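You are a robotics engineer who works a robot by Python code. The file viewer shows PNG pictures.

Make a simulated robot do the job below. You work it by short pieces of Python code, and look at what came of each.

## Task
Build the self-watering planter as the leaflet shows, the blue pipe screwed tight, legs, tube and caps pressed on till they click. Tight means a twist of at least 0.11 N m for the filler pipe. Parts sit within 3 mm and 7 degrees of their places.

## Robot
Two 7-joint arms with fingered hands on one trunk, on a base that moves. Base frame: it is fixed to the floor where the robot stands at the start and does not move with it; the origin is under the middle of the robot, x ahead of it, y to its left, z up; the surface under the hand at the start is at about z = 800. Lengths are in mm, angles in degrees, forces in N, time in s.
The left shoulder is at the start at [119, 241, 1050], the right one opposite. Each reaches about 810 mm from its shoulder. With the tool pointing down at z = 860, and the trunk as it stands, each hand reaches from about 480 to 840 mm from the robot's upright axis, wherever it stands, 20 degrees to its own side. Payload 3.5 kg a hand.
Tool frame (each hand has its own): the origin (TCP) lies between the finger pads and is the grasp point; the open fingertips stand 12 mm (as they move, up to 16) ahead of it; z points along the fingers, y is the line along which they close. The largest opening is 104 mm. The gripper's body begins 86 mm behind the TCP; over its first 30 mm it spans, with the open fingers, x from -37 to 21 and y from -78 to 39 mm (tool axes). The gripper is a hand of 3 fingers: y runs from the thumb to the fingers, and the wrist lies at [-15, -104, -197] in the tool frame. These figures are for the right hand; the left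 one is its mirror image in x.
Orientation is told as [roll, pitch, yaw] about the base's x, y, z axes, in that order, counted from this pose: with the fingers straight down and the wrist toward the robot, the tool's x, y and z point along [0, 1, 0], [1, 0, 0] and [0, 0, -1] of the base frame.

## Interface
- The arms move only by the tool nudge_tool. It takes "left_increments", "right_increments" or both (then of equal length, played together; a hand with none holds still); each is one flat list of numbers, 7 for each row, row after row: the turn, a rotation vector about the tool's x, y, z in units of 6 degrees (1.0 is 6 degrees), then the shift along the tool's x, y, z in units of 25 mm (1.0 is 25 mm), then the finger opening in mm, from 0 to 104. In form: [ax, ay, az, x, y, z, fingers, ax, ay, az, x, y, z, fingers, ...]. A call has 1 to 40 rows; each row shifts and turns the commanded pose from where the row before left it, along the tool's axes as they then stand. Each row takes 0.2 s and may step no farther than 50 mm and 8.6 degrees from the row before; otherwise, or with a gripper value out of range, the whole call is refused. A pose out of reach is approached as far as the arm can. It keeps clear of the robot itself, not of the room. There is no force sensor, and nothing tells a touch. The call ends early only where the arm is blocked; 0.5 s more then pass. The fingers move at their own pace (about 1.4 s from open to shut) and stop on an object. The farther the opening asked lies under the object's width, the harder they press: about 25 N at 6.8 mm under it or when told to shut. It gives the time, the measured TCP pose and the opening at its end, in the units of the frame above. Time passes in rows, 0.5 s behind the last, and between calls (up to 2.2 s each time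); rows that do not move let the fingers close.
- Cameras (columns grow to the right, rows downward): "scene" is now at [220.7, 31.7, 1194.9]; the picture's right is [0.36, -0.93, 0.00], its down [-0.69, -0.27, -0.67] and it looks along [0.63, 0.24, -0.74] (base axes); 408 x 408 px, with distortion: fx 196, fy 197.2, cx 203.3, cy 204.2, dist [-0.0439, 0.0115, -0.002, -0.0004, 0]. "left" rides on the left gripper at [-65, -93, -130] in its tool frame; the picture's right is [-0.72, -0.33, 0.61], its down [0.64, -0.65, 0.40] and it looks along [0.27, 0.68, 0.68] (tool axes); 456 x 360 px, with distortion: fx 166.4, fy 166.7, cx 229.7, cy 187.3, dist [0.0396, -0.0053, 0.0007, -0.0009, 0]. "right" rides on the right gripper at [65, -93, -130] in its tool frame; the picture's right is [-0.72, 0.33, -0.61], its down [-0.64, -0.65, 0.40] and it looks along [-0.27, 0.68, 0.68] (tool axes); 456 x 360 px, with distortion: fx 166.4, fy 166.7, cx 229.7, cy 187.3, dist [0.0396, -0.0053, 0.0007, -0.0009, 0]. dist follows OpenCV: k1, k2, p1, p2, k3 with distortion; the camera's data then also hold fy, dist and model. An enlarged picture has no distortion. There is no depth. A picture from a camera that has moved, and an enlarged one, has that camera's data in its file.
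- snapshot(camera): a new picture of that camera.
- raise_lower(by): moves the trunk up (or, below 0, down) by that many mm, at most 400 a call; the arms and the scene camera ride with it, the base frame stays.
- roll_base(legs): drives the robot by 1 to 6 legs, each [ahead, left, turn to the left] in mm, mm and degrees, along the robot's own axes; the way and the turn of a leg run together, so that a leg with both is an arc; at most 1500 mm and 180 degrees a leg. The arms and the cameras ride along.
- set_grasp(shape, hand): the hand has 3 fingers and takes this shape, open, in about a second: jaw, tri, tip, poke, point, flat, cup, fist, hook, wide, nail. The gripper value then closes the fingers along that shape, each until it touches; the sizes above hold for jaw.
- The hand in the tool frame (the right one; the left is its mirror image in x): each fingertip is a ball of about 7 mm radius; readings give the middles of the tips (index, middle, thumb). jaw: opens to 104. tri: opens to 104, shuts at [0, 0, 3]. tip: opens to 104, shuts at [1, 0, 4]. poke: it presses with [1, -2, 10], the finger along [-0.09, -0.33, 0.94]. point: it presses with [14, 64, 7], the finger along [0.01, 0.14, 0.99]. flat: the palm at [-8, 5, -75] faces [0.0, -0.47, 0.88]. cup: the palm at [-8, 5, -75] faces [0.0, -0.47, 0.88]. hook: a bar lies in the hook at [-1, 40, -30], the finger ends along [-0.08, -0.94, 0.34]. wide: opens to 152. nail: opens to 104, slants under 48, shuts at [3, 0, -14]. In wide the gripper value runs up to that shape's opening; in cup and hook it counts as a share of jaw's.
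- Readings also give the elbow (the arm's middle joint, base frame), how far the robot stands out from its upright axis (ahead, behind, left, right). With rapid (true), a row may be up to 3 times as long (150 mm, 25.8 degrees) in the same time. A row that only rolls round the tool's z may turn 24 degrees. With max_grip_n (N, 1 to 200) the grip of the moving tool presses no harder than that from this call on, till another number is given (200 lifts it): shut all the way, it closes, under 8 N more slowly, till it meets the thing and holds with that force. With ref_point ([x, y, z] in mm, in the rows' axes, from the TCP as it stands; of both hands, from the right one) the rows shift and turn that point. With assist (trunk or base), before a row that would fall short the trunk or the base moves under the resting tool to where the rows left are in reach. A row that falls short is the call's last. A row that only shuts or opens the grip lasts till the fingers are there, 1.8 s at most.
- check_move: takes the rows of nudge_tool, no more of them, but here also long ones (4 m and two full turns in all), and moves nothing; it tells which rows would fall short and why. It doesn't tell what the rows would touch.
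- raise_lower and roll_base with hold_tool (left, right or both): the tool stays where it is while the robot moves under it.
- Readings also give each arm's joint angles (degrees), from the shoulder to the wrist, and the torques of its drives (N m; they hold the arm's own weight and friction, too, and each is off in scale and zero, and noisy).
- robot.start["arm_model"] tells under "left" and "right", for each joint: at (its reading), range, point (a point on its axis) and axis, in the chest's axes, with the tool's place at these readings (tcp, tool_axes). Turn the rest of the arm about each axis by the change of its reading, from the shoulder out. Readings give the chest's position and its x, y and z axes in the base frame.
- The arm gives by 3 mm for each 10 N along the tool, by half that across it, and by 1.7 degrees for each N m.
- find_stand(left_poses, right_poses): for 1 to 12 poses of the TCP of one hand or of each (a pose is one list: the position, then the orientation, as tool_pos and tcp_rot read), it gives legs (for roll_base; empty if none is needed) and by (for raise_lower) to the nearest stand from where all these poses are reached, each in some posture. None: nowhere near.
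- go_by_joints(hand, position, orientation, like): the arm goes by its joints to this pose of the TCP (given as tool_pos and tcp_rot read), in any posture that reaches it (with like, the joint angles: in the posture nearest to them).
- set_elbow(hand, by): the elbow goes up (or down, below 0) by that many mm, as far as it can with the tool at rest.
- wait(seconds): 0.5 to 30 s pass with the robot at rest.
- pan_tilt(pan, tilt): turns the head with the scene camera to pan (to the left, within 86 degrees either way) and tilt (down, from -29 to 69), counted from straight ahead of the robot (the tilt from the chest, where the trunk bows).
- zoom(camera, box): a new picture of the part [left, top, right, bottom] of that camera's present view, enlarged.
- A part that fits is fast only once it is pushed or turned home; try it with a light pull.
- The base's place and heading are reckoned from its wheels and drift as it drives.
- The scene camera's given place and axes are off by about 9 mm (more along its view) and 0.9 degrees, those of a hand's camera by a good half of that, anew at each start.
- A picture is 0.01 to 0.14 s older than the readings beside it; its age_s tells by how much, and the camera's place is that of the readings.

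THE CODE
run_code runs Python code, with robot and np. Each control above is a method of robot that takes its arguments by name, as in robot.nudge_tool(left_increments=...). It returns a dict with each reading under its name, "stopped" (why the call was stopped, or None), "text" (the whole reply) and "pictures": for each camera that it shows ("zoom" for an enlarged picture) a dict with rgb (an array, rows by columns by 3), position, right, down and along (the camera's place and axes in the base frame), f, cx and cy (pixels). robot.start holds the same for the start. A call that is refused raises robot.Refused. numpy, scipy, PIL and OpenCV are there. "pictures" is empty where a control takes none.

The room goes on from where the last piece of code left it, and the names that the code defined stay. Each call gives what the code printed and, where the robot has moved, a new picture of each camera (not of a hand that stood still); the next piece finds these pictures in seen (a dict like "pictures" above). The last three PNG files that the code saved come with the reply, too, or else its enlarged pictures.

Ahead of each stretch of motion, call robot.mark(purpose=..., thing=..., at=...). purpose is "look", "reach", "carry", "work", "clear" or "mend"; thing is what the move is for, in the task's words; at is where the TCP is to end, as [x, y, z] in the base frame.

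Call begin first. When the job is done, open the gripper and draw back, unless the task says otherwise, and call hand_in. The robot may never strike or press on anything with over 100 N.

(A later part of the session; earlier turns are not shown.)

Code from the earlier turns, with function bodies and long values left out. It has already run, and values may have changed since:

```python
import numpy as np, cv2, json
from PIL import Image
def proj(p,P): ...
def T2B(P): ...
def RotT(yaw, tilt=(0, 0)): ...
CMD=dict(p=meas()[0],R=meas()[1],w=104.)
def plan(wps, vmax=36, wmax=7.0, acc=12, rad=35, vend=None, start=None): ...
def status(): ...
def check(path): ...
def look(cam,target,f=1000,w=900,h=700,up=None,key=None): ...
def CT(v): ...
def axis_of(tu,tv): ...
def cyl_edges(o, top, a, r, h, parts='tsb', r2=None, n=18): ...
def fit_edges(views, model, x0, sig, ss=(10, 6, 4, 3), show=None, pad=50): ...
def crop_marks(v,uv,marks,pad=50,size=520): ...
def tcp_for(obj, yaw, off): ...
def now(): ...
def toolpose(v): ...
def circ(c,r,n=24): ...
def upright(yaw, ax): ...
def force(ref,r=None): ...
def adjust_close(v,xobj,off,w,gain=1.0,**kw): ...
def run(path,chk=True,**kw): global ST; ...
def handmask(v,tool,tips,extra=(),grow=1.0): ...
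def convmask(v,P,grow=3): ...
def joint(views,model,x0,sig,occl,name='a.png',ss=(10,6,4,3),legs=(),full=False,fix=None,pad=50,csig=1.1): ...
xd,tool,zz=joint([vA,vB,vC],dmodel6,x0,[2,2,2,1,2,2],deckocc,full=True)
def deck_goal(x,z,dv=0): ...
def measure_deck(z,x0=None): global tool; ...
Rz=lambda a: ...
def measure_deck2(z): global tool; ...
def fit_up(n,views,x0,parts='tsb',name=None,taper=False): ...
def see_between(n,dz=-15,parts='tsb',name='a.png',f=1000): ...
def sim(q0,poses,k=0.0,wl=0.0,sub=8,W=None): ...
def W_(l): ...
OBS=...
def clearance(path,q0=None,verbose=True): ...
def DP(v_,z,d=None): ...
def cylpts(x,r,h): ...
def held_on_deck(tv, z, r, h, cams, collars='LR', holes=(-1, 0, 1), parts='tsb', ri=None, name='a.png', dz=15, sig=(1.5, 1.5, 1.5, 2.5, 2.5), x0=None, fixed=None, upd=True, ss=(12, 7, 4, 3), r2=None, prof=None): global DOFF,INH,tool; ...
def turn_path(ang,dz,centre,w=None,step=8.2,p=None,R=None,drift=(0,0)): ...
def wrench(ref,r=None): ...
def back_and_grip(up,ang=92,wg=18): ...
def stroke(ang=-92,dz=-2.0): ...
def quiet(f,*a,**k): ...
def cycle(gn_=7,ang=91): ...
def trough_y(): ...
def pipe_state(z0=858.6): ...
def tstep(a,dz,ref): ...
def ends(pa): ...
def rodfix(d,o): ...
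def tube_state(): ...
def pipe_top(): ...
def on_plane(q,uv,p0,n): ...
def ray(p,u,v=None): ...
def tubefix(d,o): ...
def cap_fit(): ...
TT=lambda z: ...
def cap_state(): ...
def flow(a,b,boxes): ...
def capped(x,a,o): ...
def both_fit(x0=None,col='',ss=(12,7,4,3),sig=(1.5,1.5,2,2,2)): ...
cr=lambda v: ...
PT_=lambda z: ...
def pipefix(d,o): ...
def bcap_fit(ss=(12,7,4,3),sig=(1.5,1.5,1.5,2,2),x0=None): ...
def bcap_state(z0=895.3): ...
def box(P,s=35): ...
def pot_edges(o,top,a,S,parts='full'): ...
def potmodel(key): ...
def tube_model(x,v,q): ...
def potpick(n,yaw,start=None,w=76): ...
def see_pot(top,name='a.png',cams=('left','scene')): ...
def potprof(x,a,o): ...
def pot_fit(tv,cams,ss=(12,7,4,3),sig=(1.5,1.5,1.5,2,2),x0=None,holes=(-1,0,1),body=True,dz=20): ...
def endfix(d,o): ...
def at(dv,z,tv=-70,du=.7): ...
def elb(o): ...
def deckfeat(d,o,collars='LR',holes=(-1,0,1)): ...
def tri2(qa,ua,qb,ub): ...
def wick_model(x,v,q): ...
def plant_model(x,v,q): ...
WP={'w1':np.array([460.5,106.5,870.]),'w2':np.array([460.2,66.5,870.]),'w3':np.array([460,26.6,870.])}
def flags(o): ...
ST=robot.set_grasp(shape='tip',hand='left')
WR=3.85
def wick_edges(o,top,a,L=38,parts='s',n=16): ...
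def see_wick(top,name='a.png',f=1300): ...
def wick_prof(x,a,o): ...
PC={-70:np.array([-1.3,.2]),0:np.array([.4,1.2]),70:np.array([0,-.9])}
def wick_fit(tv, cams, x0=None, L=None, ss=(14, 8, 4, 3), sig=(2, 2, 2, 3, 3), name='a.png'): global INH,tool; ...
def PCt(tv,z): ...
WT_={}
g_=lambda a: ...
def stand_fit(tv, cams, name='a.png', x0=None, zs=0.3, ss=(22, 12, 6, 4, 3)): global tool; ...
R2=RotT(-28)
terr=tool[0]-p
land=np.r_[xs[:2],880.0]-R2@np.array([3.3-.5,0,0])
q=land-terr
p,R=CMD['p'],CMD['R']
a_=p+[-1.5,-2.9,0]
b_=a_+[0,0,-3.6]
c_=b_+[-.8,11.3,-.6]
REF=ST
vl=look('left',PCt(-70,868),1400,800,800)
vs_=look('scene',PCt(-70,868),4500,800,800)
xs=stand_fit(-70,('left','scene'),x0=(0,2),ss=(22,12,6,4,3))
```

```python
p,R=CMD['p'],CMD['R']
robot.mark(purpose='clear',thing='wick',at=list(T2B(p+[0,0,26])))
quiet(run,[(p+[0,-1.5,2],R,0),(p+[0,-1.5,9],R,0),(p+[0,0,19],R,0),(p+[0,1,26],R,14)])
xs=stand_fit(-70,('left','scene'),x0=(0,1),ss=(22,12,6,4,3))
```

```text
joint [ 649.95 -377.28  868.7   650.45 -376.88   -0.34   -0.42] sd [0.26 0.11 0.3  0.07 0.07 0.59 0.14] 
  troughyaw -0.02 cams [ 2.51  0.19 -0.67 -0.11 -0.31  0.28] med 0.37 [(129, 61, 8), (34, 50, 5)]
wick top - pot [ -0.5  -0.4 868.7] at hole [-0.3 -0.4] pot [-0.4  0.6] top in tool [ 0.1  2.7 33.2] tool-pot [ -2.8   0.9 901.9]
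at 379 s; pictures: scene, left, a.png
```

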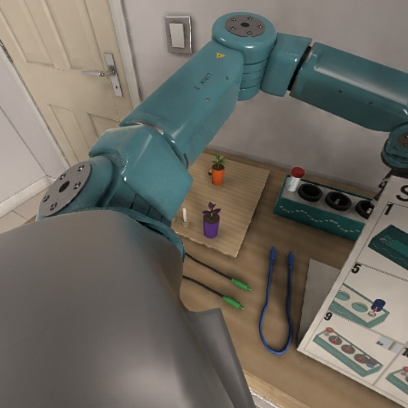

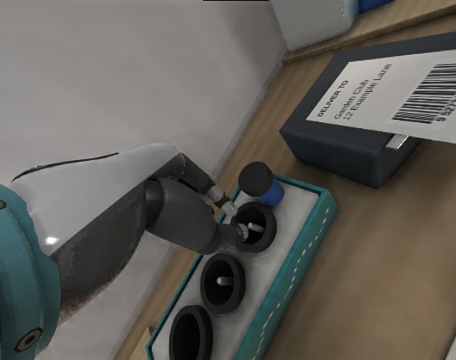

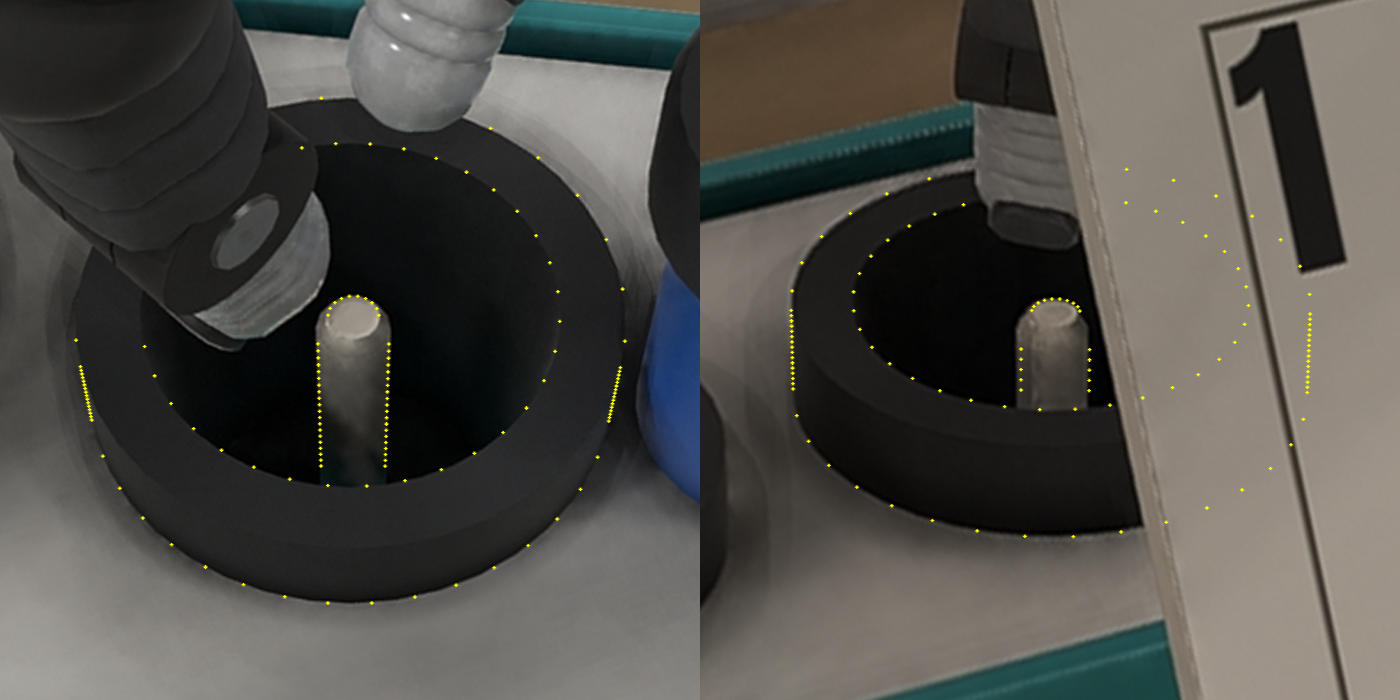

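```python
yaw=-87; g=tcp_for(WP['w3'],yaw,(-.3,-.2,-2.0))+[-1.0,1.2,2.5]; p=CMD['p']
pa=plan([(p+[-2,22,34],None,19),((632,-200,950),-58,None),((535,-5,945),-84,None),(g+[0,3,52],yaw,None),(g,None,None)],rad=[20,70,45,22],vend=6)
robot.mark(purpose='reach',thing='wick',at=list(T2B(g)))
cl,o=clearance(pa); print(np.array([a[0] for a in pa]).round()[-8:]); run(pa); v,x=see_wick(WP['w3'])
vs_=look('scene',x[:3]+[0,-25,10],2600,900,700); Image.fromarray(vs_['rgb']).save('b.png')
```

```text
clear [(('cam', 'leaf'), 42), (('wrist', 'leaf'), 60), (('fore', 'leaf'), 73)] min elbow z 897 max joint step 12 end q [-36.  33.  90. 142. 112. -99. -36.]
[[553. -41. 946.]
 [534. -14. 943.]
 [509.   6. 937.]
 [479.  21. 928.]
 [460.  29. 910.]
 [459.  29. 887.]
 [459.  28. 875.]
 [459.  28. 870.]]
t 383.5 tcp [459.3  26.  870.1] yaw -86.8 err [-0.  -1.6 -0.4] [-0.2 -0.   0.2] w 17.0 elbow [275.6 258.4 911.9] stopped None
  q [-38.3, 32.1, 88.6, 142.5, 111.1, -96.3, -36.8] tq [-1.99, 2.68, 4.34, 0.54, 0.41, 0.51, 0.04] tips [[-0.6, 16.3, 4.2], [8.7, -4.1, -46.8], [-0.1, -17.6, 3.1]] chest [125.3, -129.3, 1055.2] [40.4, -82.8, -30.8]
fit [460.42  24.93 870.45   0.71  -0.89] sd [0.23 0.31 0.41 0.19 0.25] n 53 med 0.23
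in tool [ 0.7  0.2 -1.8]
at 383 s; pictures: scene, left, a.png, b.png
```

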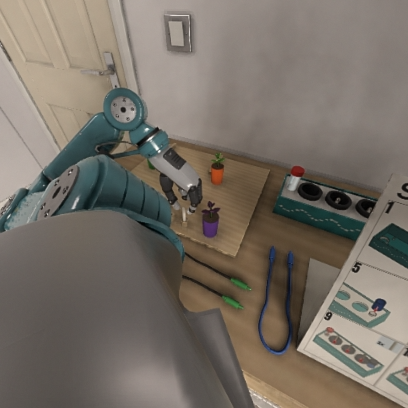

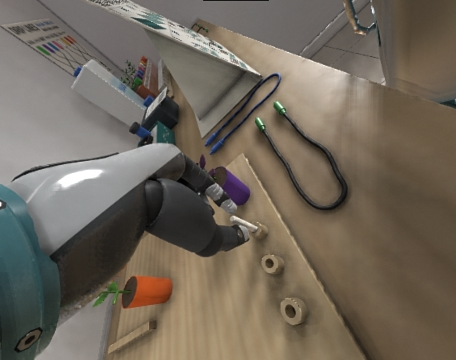

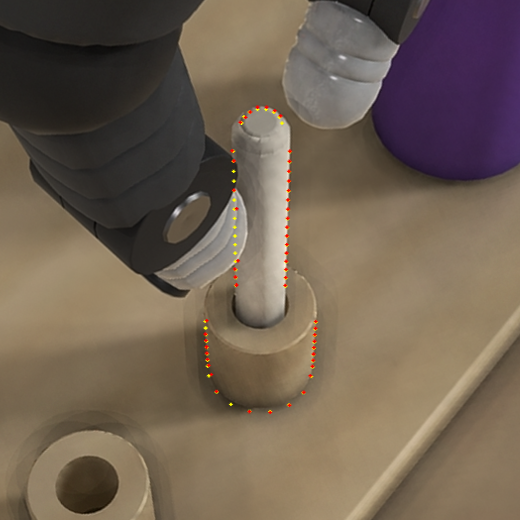

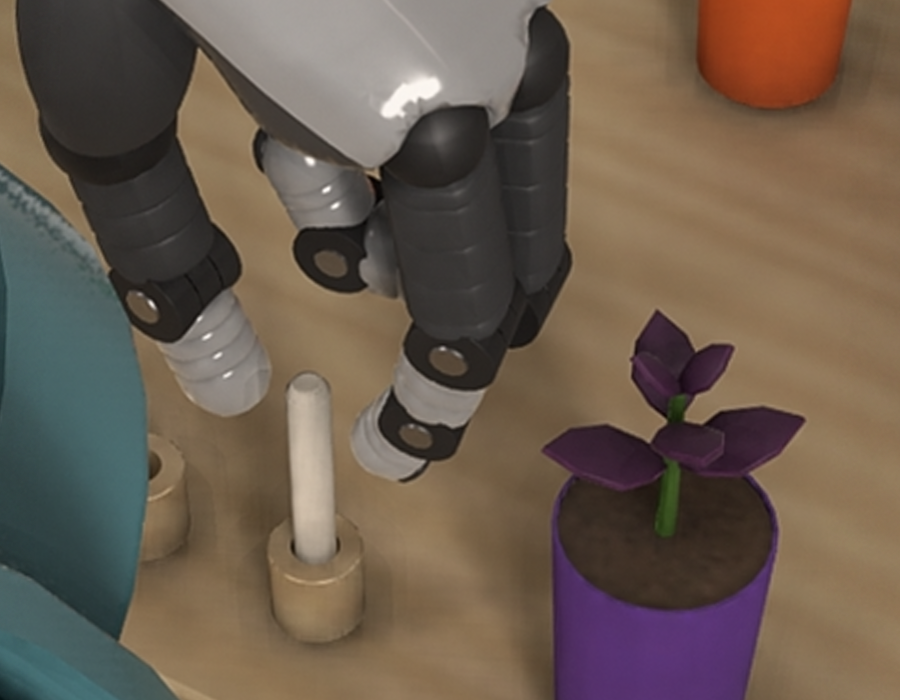

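```python
quiet(run,[(CMD['p'],CMD['R'],0)],max_grip_n=6); print(ST['left_fingertips'])
g=CMD['p']; R=CMD['R']; del OBS['w3']; INH=(np.array([0,0,60.]),np.array([0,0,-1.]))
PC[70]=np.array([0.3,-.9])
c=tcp_for(PCt(70,880),-62,INH[0])-np.array([0.,-1.5,-2])
pa=[(g+[0,0,z],R,0) for z in(3,8,15,23)]
pb=plan([(g+[12,2,46],None,None),((545,0,940),-86,None),((608,-195,948),-72,None),(c+[-14,2,4],-64,None),(c,-62,None)],start=ends(pa),rad=[12,50,35,15],acc=13,vend=7)
print(np.array([a[0] for a in pb]).round())
robot.mark(purpose='carry',thing='wick',at=list(T2B(c-[0,0,67])))
clearance(pa+pb); run(pa+pb)
x,V_=wick_fit(70,('left','scene'),ss=(22,12,7,4,3))
```

```text
[[-1.1, 8.9, 3.8], [8.9, -3.4, -52.1], [0.2, -9.4, 3.0]]
[[ 463.   28.  901.]
 [ 475.   28.  917.]
 [ 504.   17.  927.]
 [ 531.    1.  935.]
 [ 550.  -22.  940.]
 [ 562.  -53.  942.]
 [ 573.  -86.  944.]
 [ 583. -118.  945.]
 [ 594. -150.  946.]
 [ 605. -182.  947.]
 [ 621. -211.  947.]
 [ 639. -232.  946.]
 [ 651. -236.  943.]
 [ 655. -237.  942.]]
clear [(('cam', 'leaf'), 89), (('elbow', 'green'), 114), (('upper', 'green'), 121)] min elbow z 912 max joint step 7 end q [-35. 103.  64. 110.  90. -63.  19.]
t 389.0 tcp [ 656.1 -238.1  940.8] yaw -62.1 err [ 1.1 -1.1 -1.2] [ 0.2  0.1 -0.1] w 1.4 elbow [ 543.1  128.9 1091.1] stopped None
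  q [-44.0, 102.6, 72.6, 109.8, 88.7, -63.7, 18.9] tq [6.46, 2.82, 8.63, -0.94, -0.01, 0.82, 0.07] tips [[-0.7, 8.5, 4.5], [9.5, -4.0, -54.9], [-1.1, -10.2, 3.2]] chest [124.6, -128.9, 1056.4] [40.4, -82.8, -30.8]
joint [ 654.34 -234.55  881.12    1.58   -2.29  654.74 -238.18] sd [0.29 0.13 0.31 0.67 0.3  0.06 0.05] 
  troughyaw -0.03 cams [ 0.15  0.8   0.25  0.41 -0.24 -0.06] med 0.25 [(137, 120, 16), (148, 101, 17)]
in hand [ 1.  -2.5 59. ] [0.2 2.7] at pinch [1.2 0. ] foot-pot [-0.4  3.6] z 881.1 tilt [ 1.6 -2.3] pot [ 0.1 -0.6] tool-cmd [-0.2 -0.3 -1.9]
at 389 s; pictures: scene, left, a.png
```

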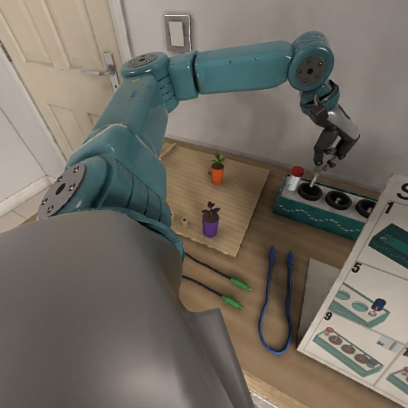

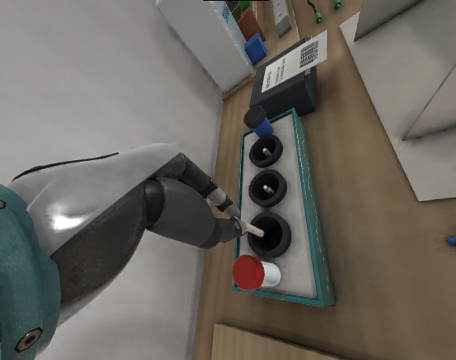

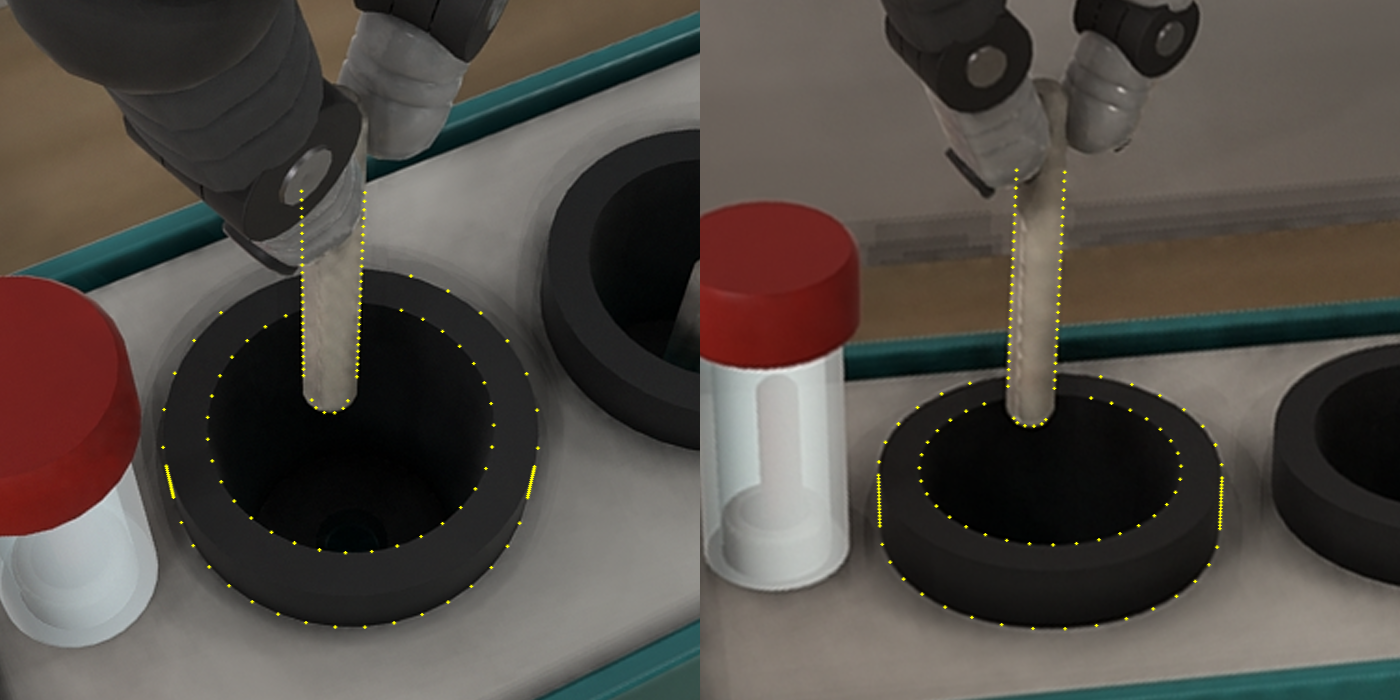

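```python
R=upright(-37,INH[1]); INH1=INH; q=tcp_for(PCt(70,834.5),R,INH[0])-np.array([-.2,-.8,-2.2])
pa=plan([(q+[0,0,30],R,None),(q,R,None)],vmax=26,wmax=6.5,acc=9,rad=6,vend=5)
run(pa)
x,V_=wick_fit(70,('left','scene'),sig=(1.5,1.5,.6,1.,1.))
f=tool[0]+tool[1]@INH1[0]; print('by hand pose',f[:2]-x[5:7],f[2])
```

```text
t 391.1 tcp [ 654.3 -239.4  892.2] yaw -37.1 err [ 0.3 -1.2 -3.5] [-0.1  0.1 -0.1] w 1.4 elbow [ 544.4  118.6 1087.1] stopped None
  q [-46.2, 103.9, 65.7, 120.7, 63.1, -66.7, 60.5] tq [6.53, 2.15, 8.29, -0.78, -0.43, 0.4, 0.05] tips [[-0.7, 8.5, 4.5], [9.5, -3.9, -54.1], [-1.1, -10.2, 3.2]] chest [124.6, -128.8, 1056.4] [40.4, -82.8, -30.8]
joint [ 653.89 -238.9   834.5     0.09   -0.11  654.79 -238.24] sd [0.73 0.11 0.6  0.92 0.22 0.06 0.05] 
  troughyaw -0.04 cams [ 1.18 -0.27  0.77  0.6  -0.29 -0.26] med 0.27 [(111, 83, 16), (108, 95, 17)]
in hand [ 1.1 -2.6 58.2] [0.  2.7] at pinch [ 1.1 -0. ] foot-pot [-0.9 -0.7] z 834.5 tilt [ 0.1 -0.1] pot [ 0.1 -0.7] tool-cmd [-0.9 -1.5 -3. ]
by hand pose [-0.9 -0.8] 833.7269498941342
at 391 s; pictures: scene, left, a.png
```

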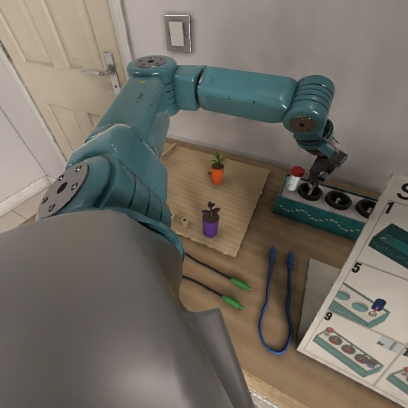

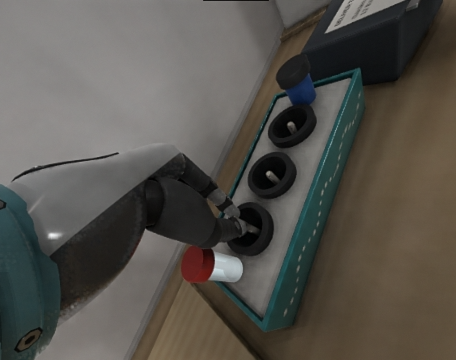

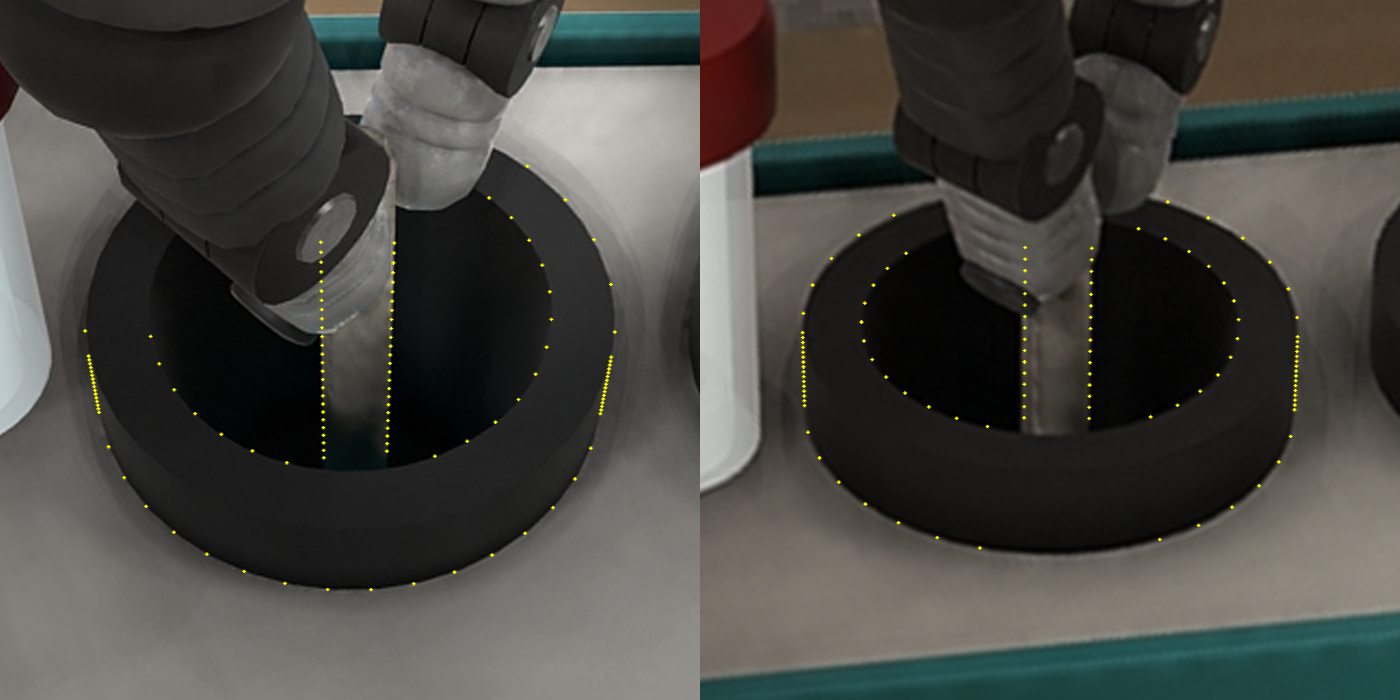

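```python
p,R=CMD['p'],CMD['R']; d=np.r_[.8,.5,0]; REF=ST
va=look('left',toolpose(V_[0])[0],1500,500,500)
run([(p+d+[0,0,-z],R,0) for z in(1.5,4.5,8,11.5,15.5,19,20.8)]); print(force(REF))
x,V_=wick_fit(70,('left','scene'),sig=(1.5,1.5,.6,1.,1.))
vb=look('left',toolpose(V_[0])[0],1500,500,500); Image.fromarray(np.hstack([va['rgb'],vb['rgb']])).save('b.png'); print(tool[0]-np.r_[x[5:7],0])
```

```text
t 392.7 tcp [ 654.2 -239.8  872.8] yaw -37.2 err [-0.6 -2.1 -2.1] [-0.1  0.1 -0.2] w 1.4 elbow [ 545.5  119.7 1085.4] stopped None
  q [-48.1, 103.8, 63.7, 121.0, 59.9, -64.1, 62.3] tq [5.85, 1.71, 7.63, -0.28, -0.63, 0.52, 0.13] tips [[-0.7, 8.5, 4.5], [9.5, -3.9, -54.1], [-1.1, -10.2, 3.2]] chest [124.7, -128.9, 1056.4] [40.4, -82.8, -30.8]
[-0.9  1.3  2. ]
joint [ 654.89 -238.53  813.52   -0.15   -0.09  654.81 -238.19] sd [1.29 0.45 0.6  0.96 0.64 0.07 0.05] 
  troughyaw -0.03 cams [ 1.    0.1  -0.46  0.46 -0.27 -0.11] med 0.29 [(57, 77, 13), (72, 90, 17)]
in hand [ 1.2 -2.6 58.7] [-0.1  2.6] at pinch [ 1.1 -0.1] foot-pot [ 0.1 -0.3] z 813.5 tilt [-0.2 -0.1] pot [ 0.1 -0.6] tool-cmd [-0.9 -1.7 -2.7]
[ -0.8  -1.3 872.2]
at 393 s; pictures: scene, left, a.png, b.png
```

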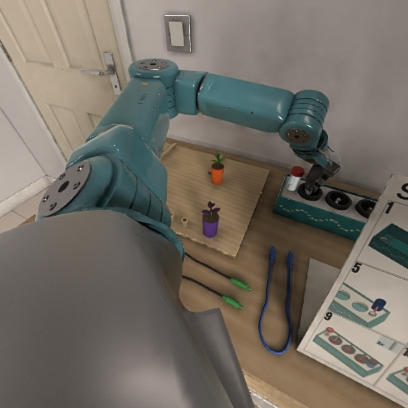

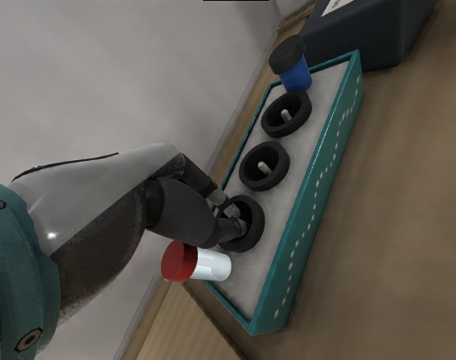

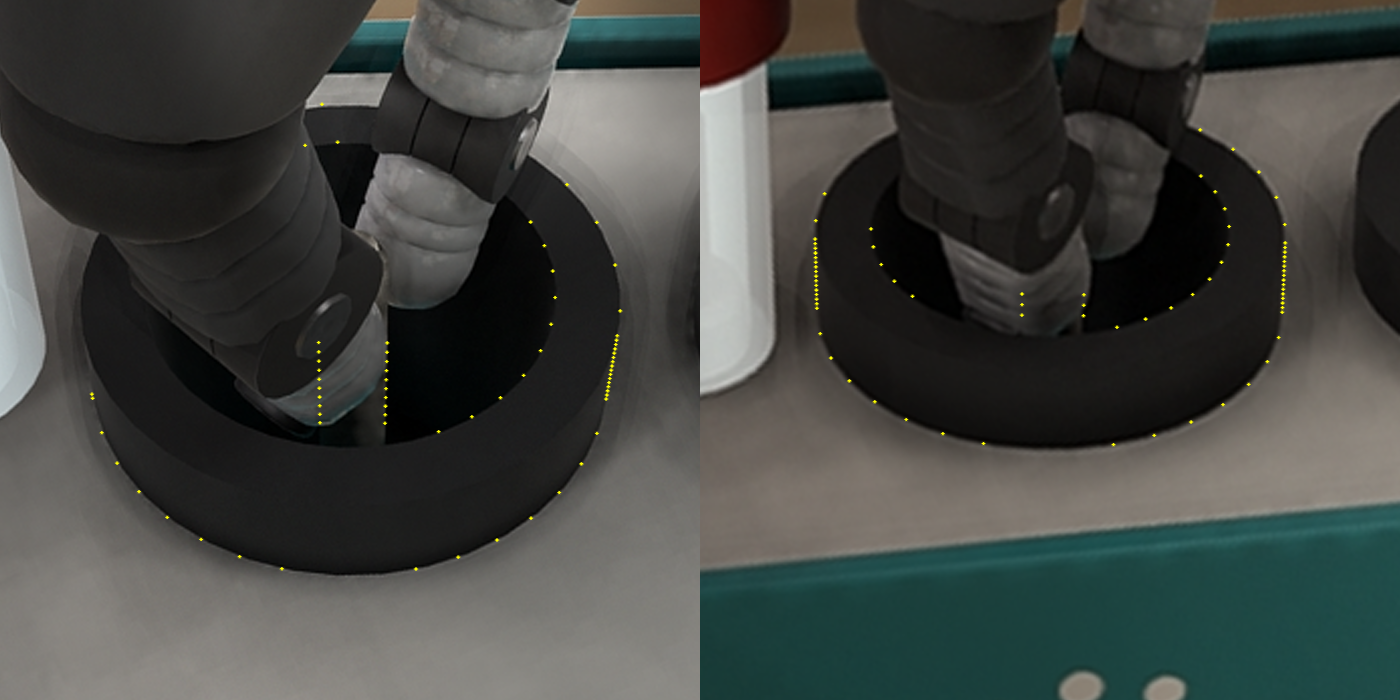

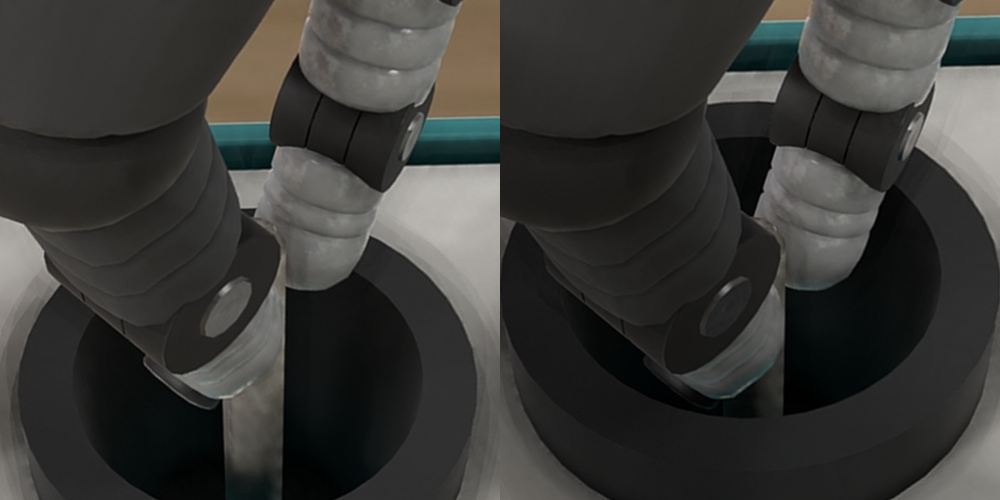

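```python
p,R=CMD['p']+[0,.3,-.8],CMD['R']
quiet(run,[(p,R,0),(p,R,11)]); print(ST['left_fingertips'])
robot.mark(purpose='clear',thing='wick',at=list(T2B(p+[0,0,28])))
run([(p+[0,0,z],R,11) for z in(3,9,17,24,28)])
xs=stand_fit(70,('left','scene'))
```

```text
[[-1.0, 12.6, 4.8], [8.5, -4.1, -49.9], [-0.3, -13.9, 2.8]]
t 395.8 tcp [ 655.2 -238.5  899.7] yaw -37.2 err [ 0.4 -1.  -2.4] [-0.1  0.1 -0.2] w 14.2 elbow [ 544.3  120.8 1090.4] stopped None
  q [-44.5, 103.8, 65.0, 120.5, 64.3, -67.0, 59.6] tq [6.19, 2.95, 8.09, -1.02, -0.43, 0.46, 0.04] tips [[-0.5, 12.9, 3.2], [7.7, -3.5, -47.6], [0.1, -13.5, 1.5]] chest [124.6, -128.9, 1056.4] [40.4, -82.8, -30.8]
joint [ 654.85 -238.2   868.52  654.36 -237.71   -0.3    -0.59] sd [0.24 0.08 0.21 0.06 0.05 0.58 0.12] 
  troughyaw 0.00 cams [ 2.11  0.86  0.45  0.65 -0.21 -0.36] med 0.35 [(127, 70, 7), (115, 87, 14)]
wick top - pot [  0.5  -0.5 868.5] at hole [-0.3 -0.6] pot [-0.3 -0.1] top in tool [ 0.5 -1.  30.4] tool-pot [ -0.1  -0.6 899. ]
at 396 s; pictures: scene, left, a.png
```

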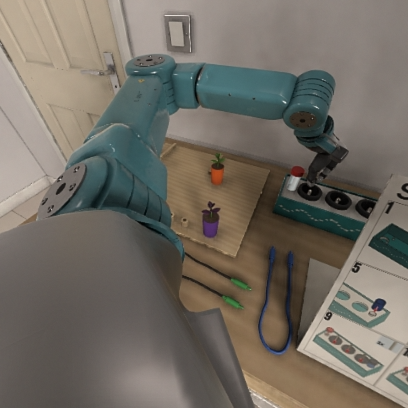

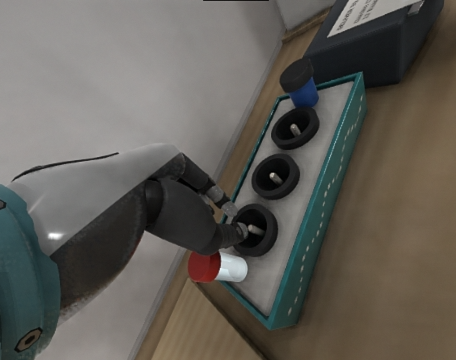

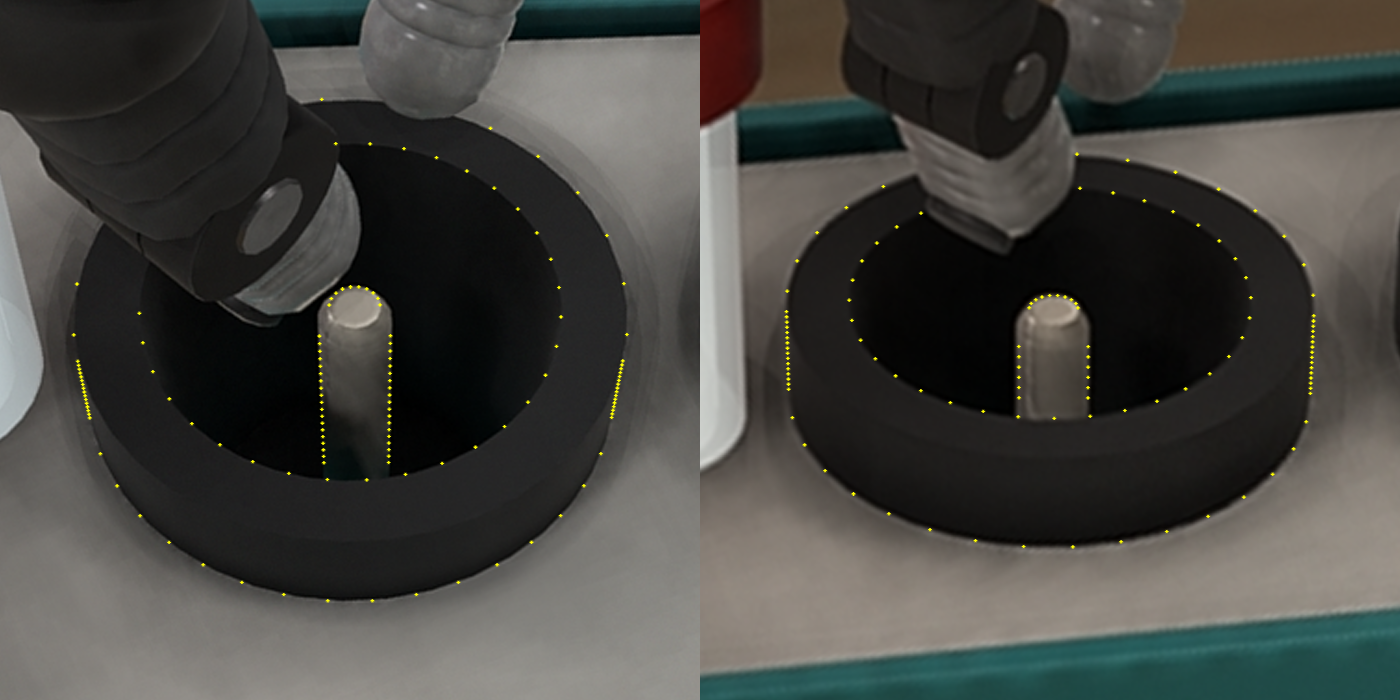

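```python
PLS=np.array([19.0,58.5,16.45]); PLT={'orange':np.array([651.6,19.1,867.4]),'purple':np.array([465.4,-40.5,867.4]),'green':np.array([632,242,867.4])}
yaw=-45; g=tcp_for(PLT['orange'],yaw,(2.5,.3,-2.5))-np.array([1.5,-2,-2.5]); p=CMD['p']
pa=plan([(p+[0,0,52],None,None),(g+[0,0,76],yaw,70)],rad=[22],vend=9)
robot.mark(purpose='reach',thing='orange plant',at=list(T2B(g)))
pd=plan([(g,None,64)],start=ends(pa),vmax=18,acc=7,vend=6)
cl,o=clearance(pa); print(np.array([a[0] for a in pa]).round()); clearance(pd,q0=list(o[-1][0])); print(check(pa+pd)[:50])
```

```text
clear [(('cam', 'leaf'), 56), (('elbow', 'green'), 103), (('wrist', 'leaf'), 103)] min elbow z 952 max joint step 7 end q [-24.  61.  83. 119.  85. -96.   2.]
[[ 655. -237.  910.]
 [ 655. -237.  928.]
 [ 655. -230.  950.]
 [ 654. -201.  953.]
 [ 653. -168.  951.]
 [ 652. -135.  950.]
 [ 651. -102.  948.]
 [ 650.  -69.  947.]
 [ 650.  -36.  946.]
 [ 649.   -4.  944.]
 [ 648.   14.  944.]
 [ 648.   20.  943.]]
clear [(('cam', 'purple'), 89), (('cam', 'orange'), 97), (('fore', 'green'), 117)] min elbow z 927 max joint step 2 end q [-29.  52.  74. 122.  80. -84.  -3.]
every row is in reach
left fingertips at the last
at 396 s; pictures: scene
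```

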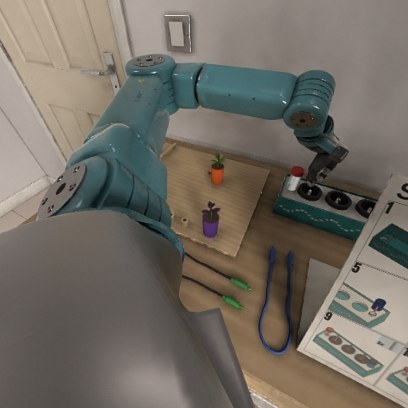

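```python
run(pa); ST=robot.set_grasp(shape='jaw',hand='left'); CMD['w']=104
def plant_edges(o,foot,a,n=18,parts='fsb'): return cyl_edges(o,foot+a*PLS[1],a,PLS[0],PLS[1],parts,PLS[2],n=n)
def see_plant(top,name='a.png',cams=('left','scene'),tilt=False):
    V_=[look(c,top+[0,0,-22],{'left':850,'scene':2600}[c],700,800) for c in cams]; tl=toolpose(V_[0])
    for v in V_: v['mask']=handmask(v,tl,ST['left_fingertips'],grow=1.12)
    def m(x,v,q):
        a=axis_of(x[3],x[4]); P,Tn=plant_edges(q['position'],x[:3]-a*PLS[1],a); return P+(x[5:8] if v['cam']=='scene' else 0),Tn
    x=fit_edges(V_,m,np.r_[top,0,0,0,0,0],[3,3,1.5]+[3 if tilt else .01]*2+[.8,.8,.8],show=name,pad=70,ss=(16,10,5,3)); print('in tool',tl[1].T@(x[:3]-tl[0])); return V_[0],x
pd=plan([(g,None,64)],vmax=18,acc=7,vend=6); run(pd)
v,x=see_plant(PLT['orange'])
```

```text
t 398.7 tcp [647.7  18.8 942.3] yaw -44.9 err [-0.4 -0.7 -1.1] [-0.1 -0.2  0.1] w 67.8 elbow [414.4 244.2 966.1] stopped None
  q [-30.7, 60.7, 84.5, 119.4, 86.0, -91.4, 1.8] tq [0.5, 6.5, 6.1, 0.45, -0.01, 0.66, 0.13] tips [[0.2, 41.7, 3.8], [7.7, -3.5, -47.6], [-0.4, -43.0, 4.0]] chest [124.5, -129.2, 1058.5] [40.4, -82.8, -30.8]
t 401.7 tcp [649.1  17.4 865.6] yaw -44.9 err [ 0.9 -2.2 -1.8] [ 0.  -0.1  0.1] w 61.1 elbow [381.1 253.1 940.8] stopped None
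  q [-33.6, 52.9, 74.3, 122.0, 80.0, -79.8, -2.2] tq [0.39, 5.75, 6.73, 1.19, 0.07, 0.78, 0.13] tips [[-5.0, 36.9, 3.9], [10.1, 40.0, 3.9], [0.0, -35.4, 3.7]] chest [126.2, -129.7, 1056.3] [40.4, -82.8, -30.8]
fit [651.37  19.3  867.97  -0.    -0.     0.1   -0.25  -0.29] sd [0.19 0.05 0.32 0.01 0.01 0.49 0.21 0.46] n 135 med 0.27
in tool [ 1.8  1.3 -4.1]
at 402 s; pictures: scene, left, a.png
```

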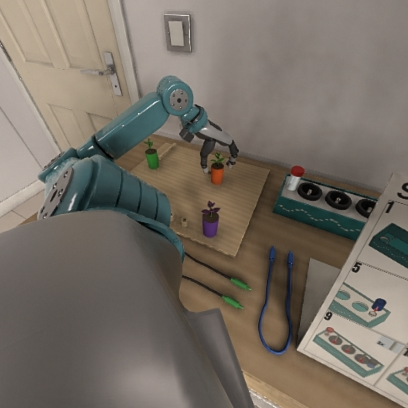

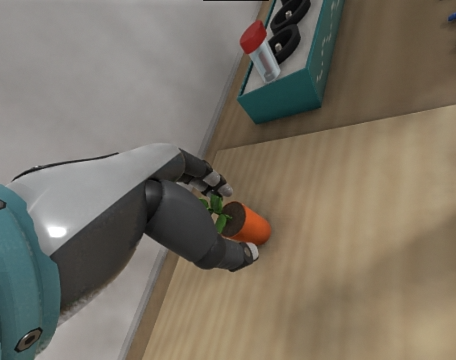

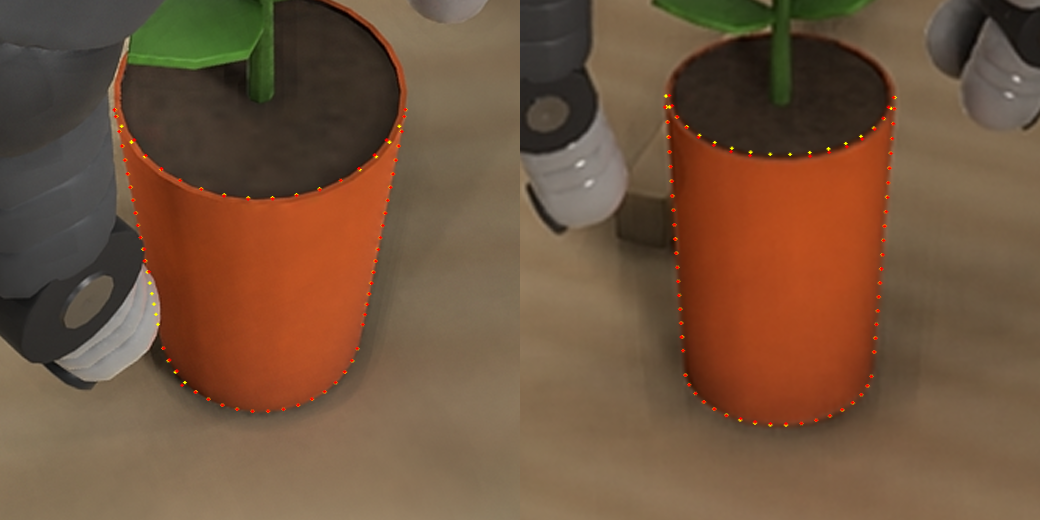

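```python
adjust_close(v,x[:3],(2.4,.2,-2.3),26,max_grip_n=11)
v,x=see_plant(x[:3],tilt=True); tl=toolpose(v); a=axis_of(x[3],x[4]); INH=(tl[1].T@(x[:3]-a*PLS[1]-tl[0]),tl[1].T@a); print(INH)
```

```text
obj in tool [ 1.8  1.3 -4.1] shift [ 0.4 -1.2  1.8]
t 403.3 tcp [649.5  16.  867.6] yaw -44.9 err [ 1.  -2.4 -1.6] [ 0.  -0.1  0.1] w 32.4 elbow [382.1 253.7 944.2] stopped None
  q [-33.5, 53.3, 74.3, 122.0, 80.0, -79.9, -1.8] tq [0.37, 5.02, 7.02, 1.02, 0.14, 0.77, 0.08] tips [[-6.1, 20.8, 3.7], [10.4, 21.3, 3.9], [0.0, -23.9, 3.5]] chest [126.2, -129.7, 1056.3] [40.4, -82.8, -30.8]
fit [652.37  17.65 868.75   0.97   0.16  -0.57   1.48  -0.45] sd [0.4  0.14 0.59 0.16 0.12 0.52 0.29 0.52] n 100 med 0.14
in tool [ 3.2  0.4 -2.3]
(array([ 2.4, -0.3, 56.1]), array([ 0.,  0., -1.]))
at 403 s; pictures: scene, left, a.png
```

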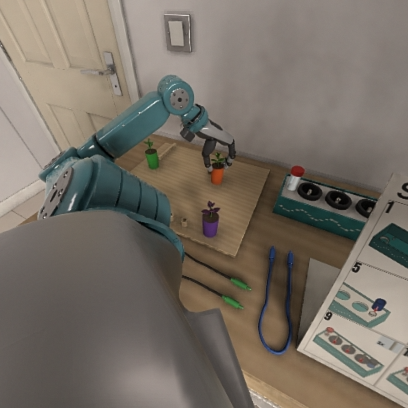

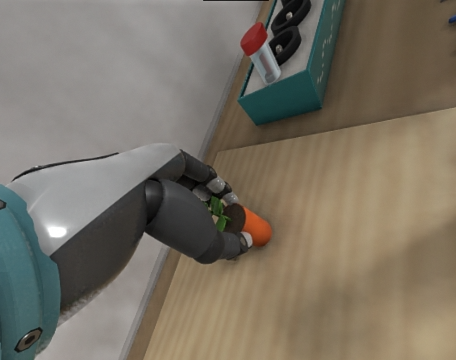

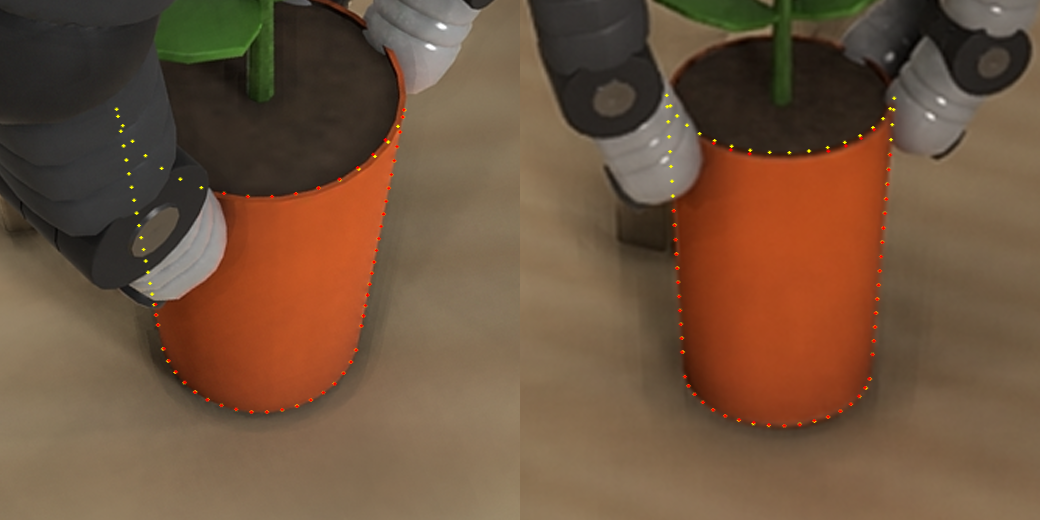

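```python
g=CMD['p']; del OBS['orange']; INH0=INH
c=tcp_for(PCt(-70,877.5)+np.r_[WT_[-70][:2],0],-31,INH[0])-np.array([0.,-1.5,-1.8])
pb=plan([(g+[6,-8,70],None,None),((718,-185,946),-40,None),(c+[14,34,8],-32,None),(c,-31,None)],rad=[35,60,25],vend=7)
print(np.array([a[0] for a in pb]).round())
robot.mark(purpose='carry',thing='orange plant',at=list(T2B(c-[0,0,48])))
clearance(pb); run(pb)
def plant_fit(tv,cams,x0=None,ss=(14,8,4,3),sig=(2,2,2,3,3),name='a.png',upd=True):
    global tool,INH
    tgt=PCt(tv,870.3); z=np.array([0,0,1.]); H_=PLS[1]
    V_=[look(c,tgt+[0,0,18],{'left':750,'right':1900,'scene':1800}[c],1000 if c=='left' else 900,900) for c in cams]
    tl=toolpose(V_[0]); a=tl[1]@INH[1]; x0=np.r_[tl[0]+tl[1]@INH[0]-[1,0,0],np.degrees(a[:2]/a[2])] if x0 is None else x0
    def m(x,v,q):
        o=q['position']; a=axis_of(x[3],x[4]); top=np.r_[x[5:7],870.3]; P,Tn=plant_edges(o,x[:3],a,22)
        if 'wv' not in v:
            s=(870.3-P[:,2])/(o[2]-P[:,2]); X=P+(o-P)*s[:,None]; v['wv']=(P[:,2]>871)|(np.linalg.norm(X[:,:2]-top[:2],axis=1)<20.5)
        Pp,Tp=[np.vstack(k) for k in zip(cyl_edges(o,top,z,29,12,'tsb',n=16),circ(top,22.1,36))]
        if 'hid' not in v:
            b=np.r_[x[:2],max(x[2],869),x[3:5]]; mk=convmask(v,cylpts(b,19,H_-(b[2]-x[2])+35),5)|handmask(v,tl,ST['left_fingertips'],grow=1.25); uv=proj(q,Pp).astype(int); H,W=mk.shape; v['hid']=mk[np.clip(uv[:,1],0,H-1),np.clip(uv[:,0],0,W-1)]
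        return np.vstack([P[v['wv']],Pp[~v['hid']]]),np.vstack([Tn[v['wv']],Tp[~v['hid']]])
    x,tool,zz=joint(V_,m,np.r_[x0,tgt[:2]],list(sig)+[.7,.7],lambda x:[cylpts(x,22,H_+40),cylpts(np.r_[x[5:7],858,0,0],29,12.3)],name=None,ss=ss)
    ims=[]
    for k,v in enumerate(V_):
        q=CT(v); off=zz[1+3*k:4+3*k]; uv=proj(q,m(x,v,q)[0]+off); b=np.r_[x[:2],max(x[2],858),x[3:5]]
        ims.append(crop_marks(v,proj(q,np.vstack([cylpts(b,19,H_-(b[2]-x[2])),cylpts(np.r_[x[5:7],858,0,0],29,12.3)])+off),[(uv,(255,255,0))],50,700 if len(V_)<3 else 560))
    Image.fromarray(np.hstack(ims)).save(name)
    inh=(tool[1].T@(x[:3]-tool[0]),tool[1].T@axis_of(*x[3:5])); PC[tv]=x[5:7]-DP(tv,0)[:2]
    if upd: INH=inh
    print('in hand',inh[0],inh[1][:2]*57.3,'foot-pot',x[:2]-x[5:7],'z %.1f'%x[2],'tilt',x[3:5],'pot',PC[tv],'tool-cmd',tool[0]-CMD['p']); return x,V_
x,V_=plant_fit(-70,('left','right','scene'),ss=(20,12,7,4,3))
```

```text
[[ 649.   17.  877.]
 [ 651.   15.  896.]
 [ 654.    9.  923.]
 [ 662.  -12.  939.]
 [ 672.  -43.  941.]
 [ 683.  -76.  942.]
 [ 693. -109.  943.]
 [ 703. -141.  944.]
 [ 708. -174.  945.]
 [ 707. -206.  945.]
 [ 699. -239.  945.]
 [ 688. -271.  945.]
 [ 677. -304.  944.]
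 [ 666. -336.  943.]
 [ 656. -361.  939.]
 [ 651. -374.  936.]
 [ 649. -378.  935.]]
clear [(('cam', 'leaf'), 50), (('wrist', 'leaf'), 75), (('fore', 'leaf'), 88)] min elbow z 941 max joint step 7 end q [-40. 137.  58.  97.  78. -65.  72.]
t 407.2 tcp [ 649.8 -379.4  932.2] yaw -31.4 err [ 0.8 -1.5 -3.2] [ 0.1  0.2 -0.4] w 30.7 elbow [ 562.4  -32.5 1148.9] stopped None
  q [-46.8, 135.5, 66.4, 96.2, 73.8, -69.1, 70.8] tq [9.91, 0.8, 8.2, -1.44, -0.59, 0.28, 0.14] tips [[-6.9, 20.5, 4.7], [11.1, 20.4, 3.7], [0.0, -23.9, 3.5]] chest [125.3, -129.7, 1057.7] [40.4, -82.8, -30.8]
joint [ 649.16 -376.05  875.08    0.55   -0.09  650.48 -376.97] sd [0.28 0.07 0.48 0.14 0.1  0.06 0.05] 
  troughyaw 0.01 cams [ 2.75 -0.14 -0.91  0.4   1.01  0.31 -0.03 -0.14  0.39] med 0.24 [(136, 87, 18), (133, 59, 12), (32, 66, 13)]
in hand [ 3.4 -0.5 56.2] [0.1 0.5] foot-pot [-1.3  0.9] z 875.1 tilt [ 0.6 -0.1] pot [-0.3  0.5] tool-cmd [-1.1 -1.2 -4.2]
at 407 s; pictures: scene, left, a.png
```

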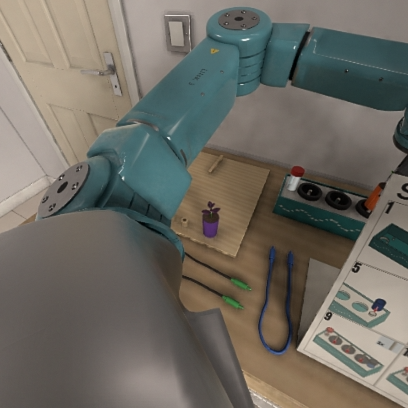

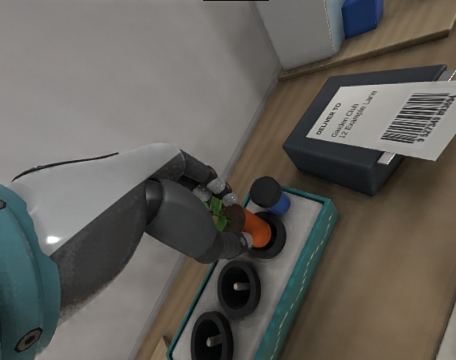

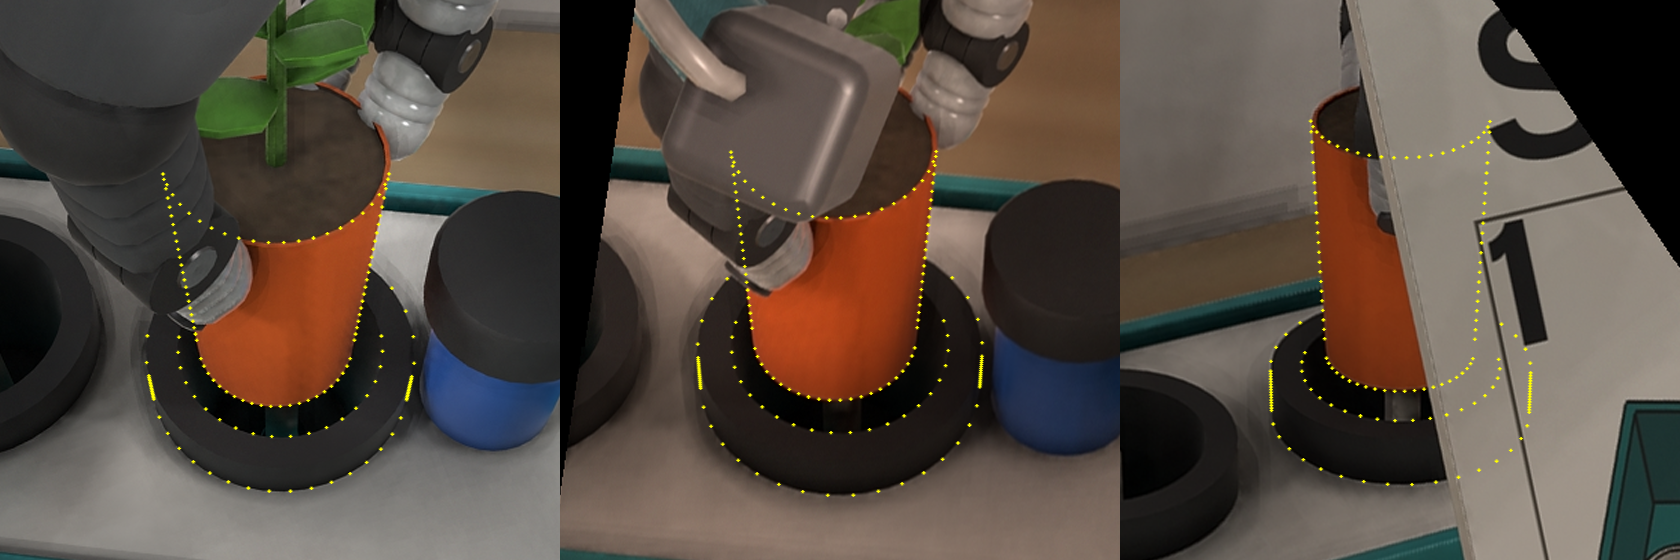

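```python
p,R,w=CMD['p'],CMD['R'],CMD['w']; d=np.r_[.9,-1.1,0]; REF=ST
run([(p+d+[0,0,-z],R,w) for z in(2,5,8,11,13.5)]); print(force(REF))
x,V_=plant_fit(-70,('left','right','scene'),sig=(1.5,1.5,1.5,1,1))
```

```text
t 408.5 tcp [ 651.1 -379.9  918.5] yaw -31.4 err [ 1.3 -0.8 -3.4] [ 0.1  0.1 -0.4] w 30.7 elbow [ 559.6  -32.8 1141.4] stopped None
  q [-47.8, 135.4, 65.5, 96.4, 72.6, -67.8, 71.6] tq [9.54, 0.27, 7.96, -1.41, -0.7, 0.42, 0.13] tips [[-6.9, 20.5, 4.7], [11.1, 20.4, 3.7], [0.0, -23.9, 3.5]] chest [125.3, -129.7, 1057.7] [40.4, -82.8, -30.8]
[-0.9  0.8  1. ]
joint [ 650.82 -376.57  863.27    0.53   -0.16  650.45 -376.95] sd [0.26 0.07 0.46 0.13 0.1  0.06 0.05] 
  troughyaw -0.02 cams [ 2.33  0.77 -0.55  0.47  1.02  0.27 -0.01 -0.17  0.38] med 0.24 [(133, 80, 17), (135, 57, 12), (26, 66, 13)]
in hand [ 3.5 -0.5 56.1] [-0.   0.5] foot-pot [0.4 0.4] z 863.3 tilt [ 0.5 -0.2] pot [-0.4  0.6] tool-cmd [-0.3 -0.6 -2.6]
at 409 s; pictures: scene, left, a.png
```

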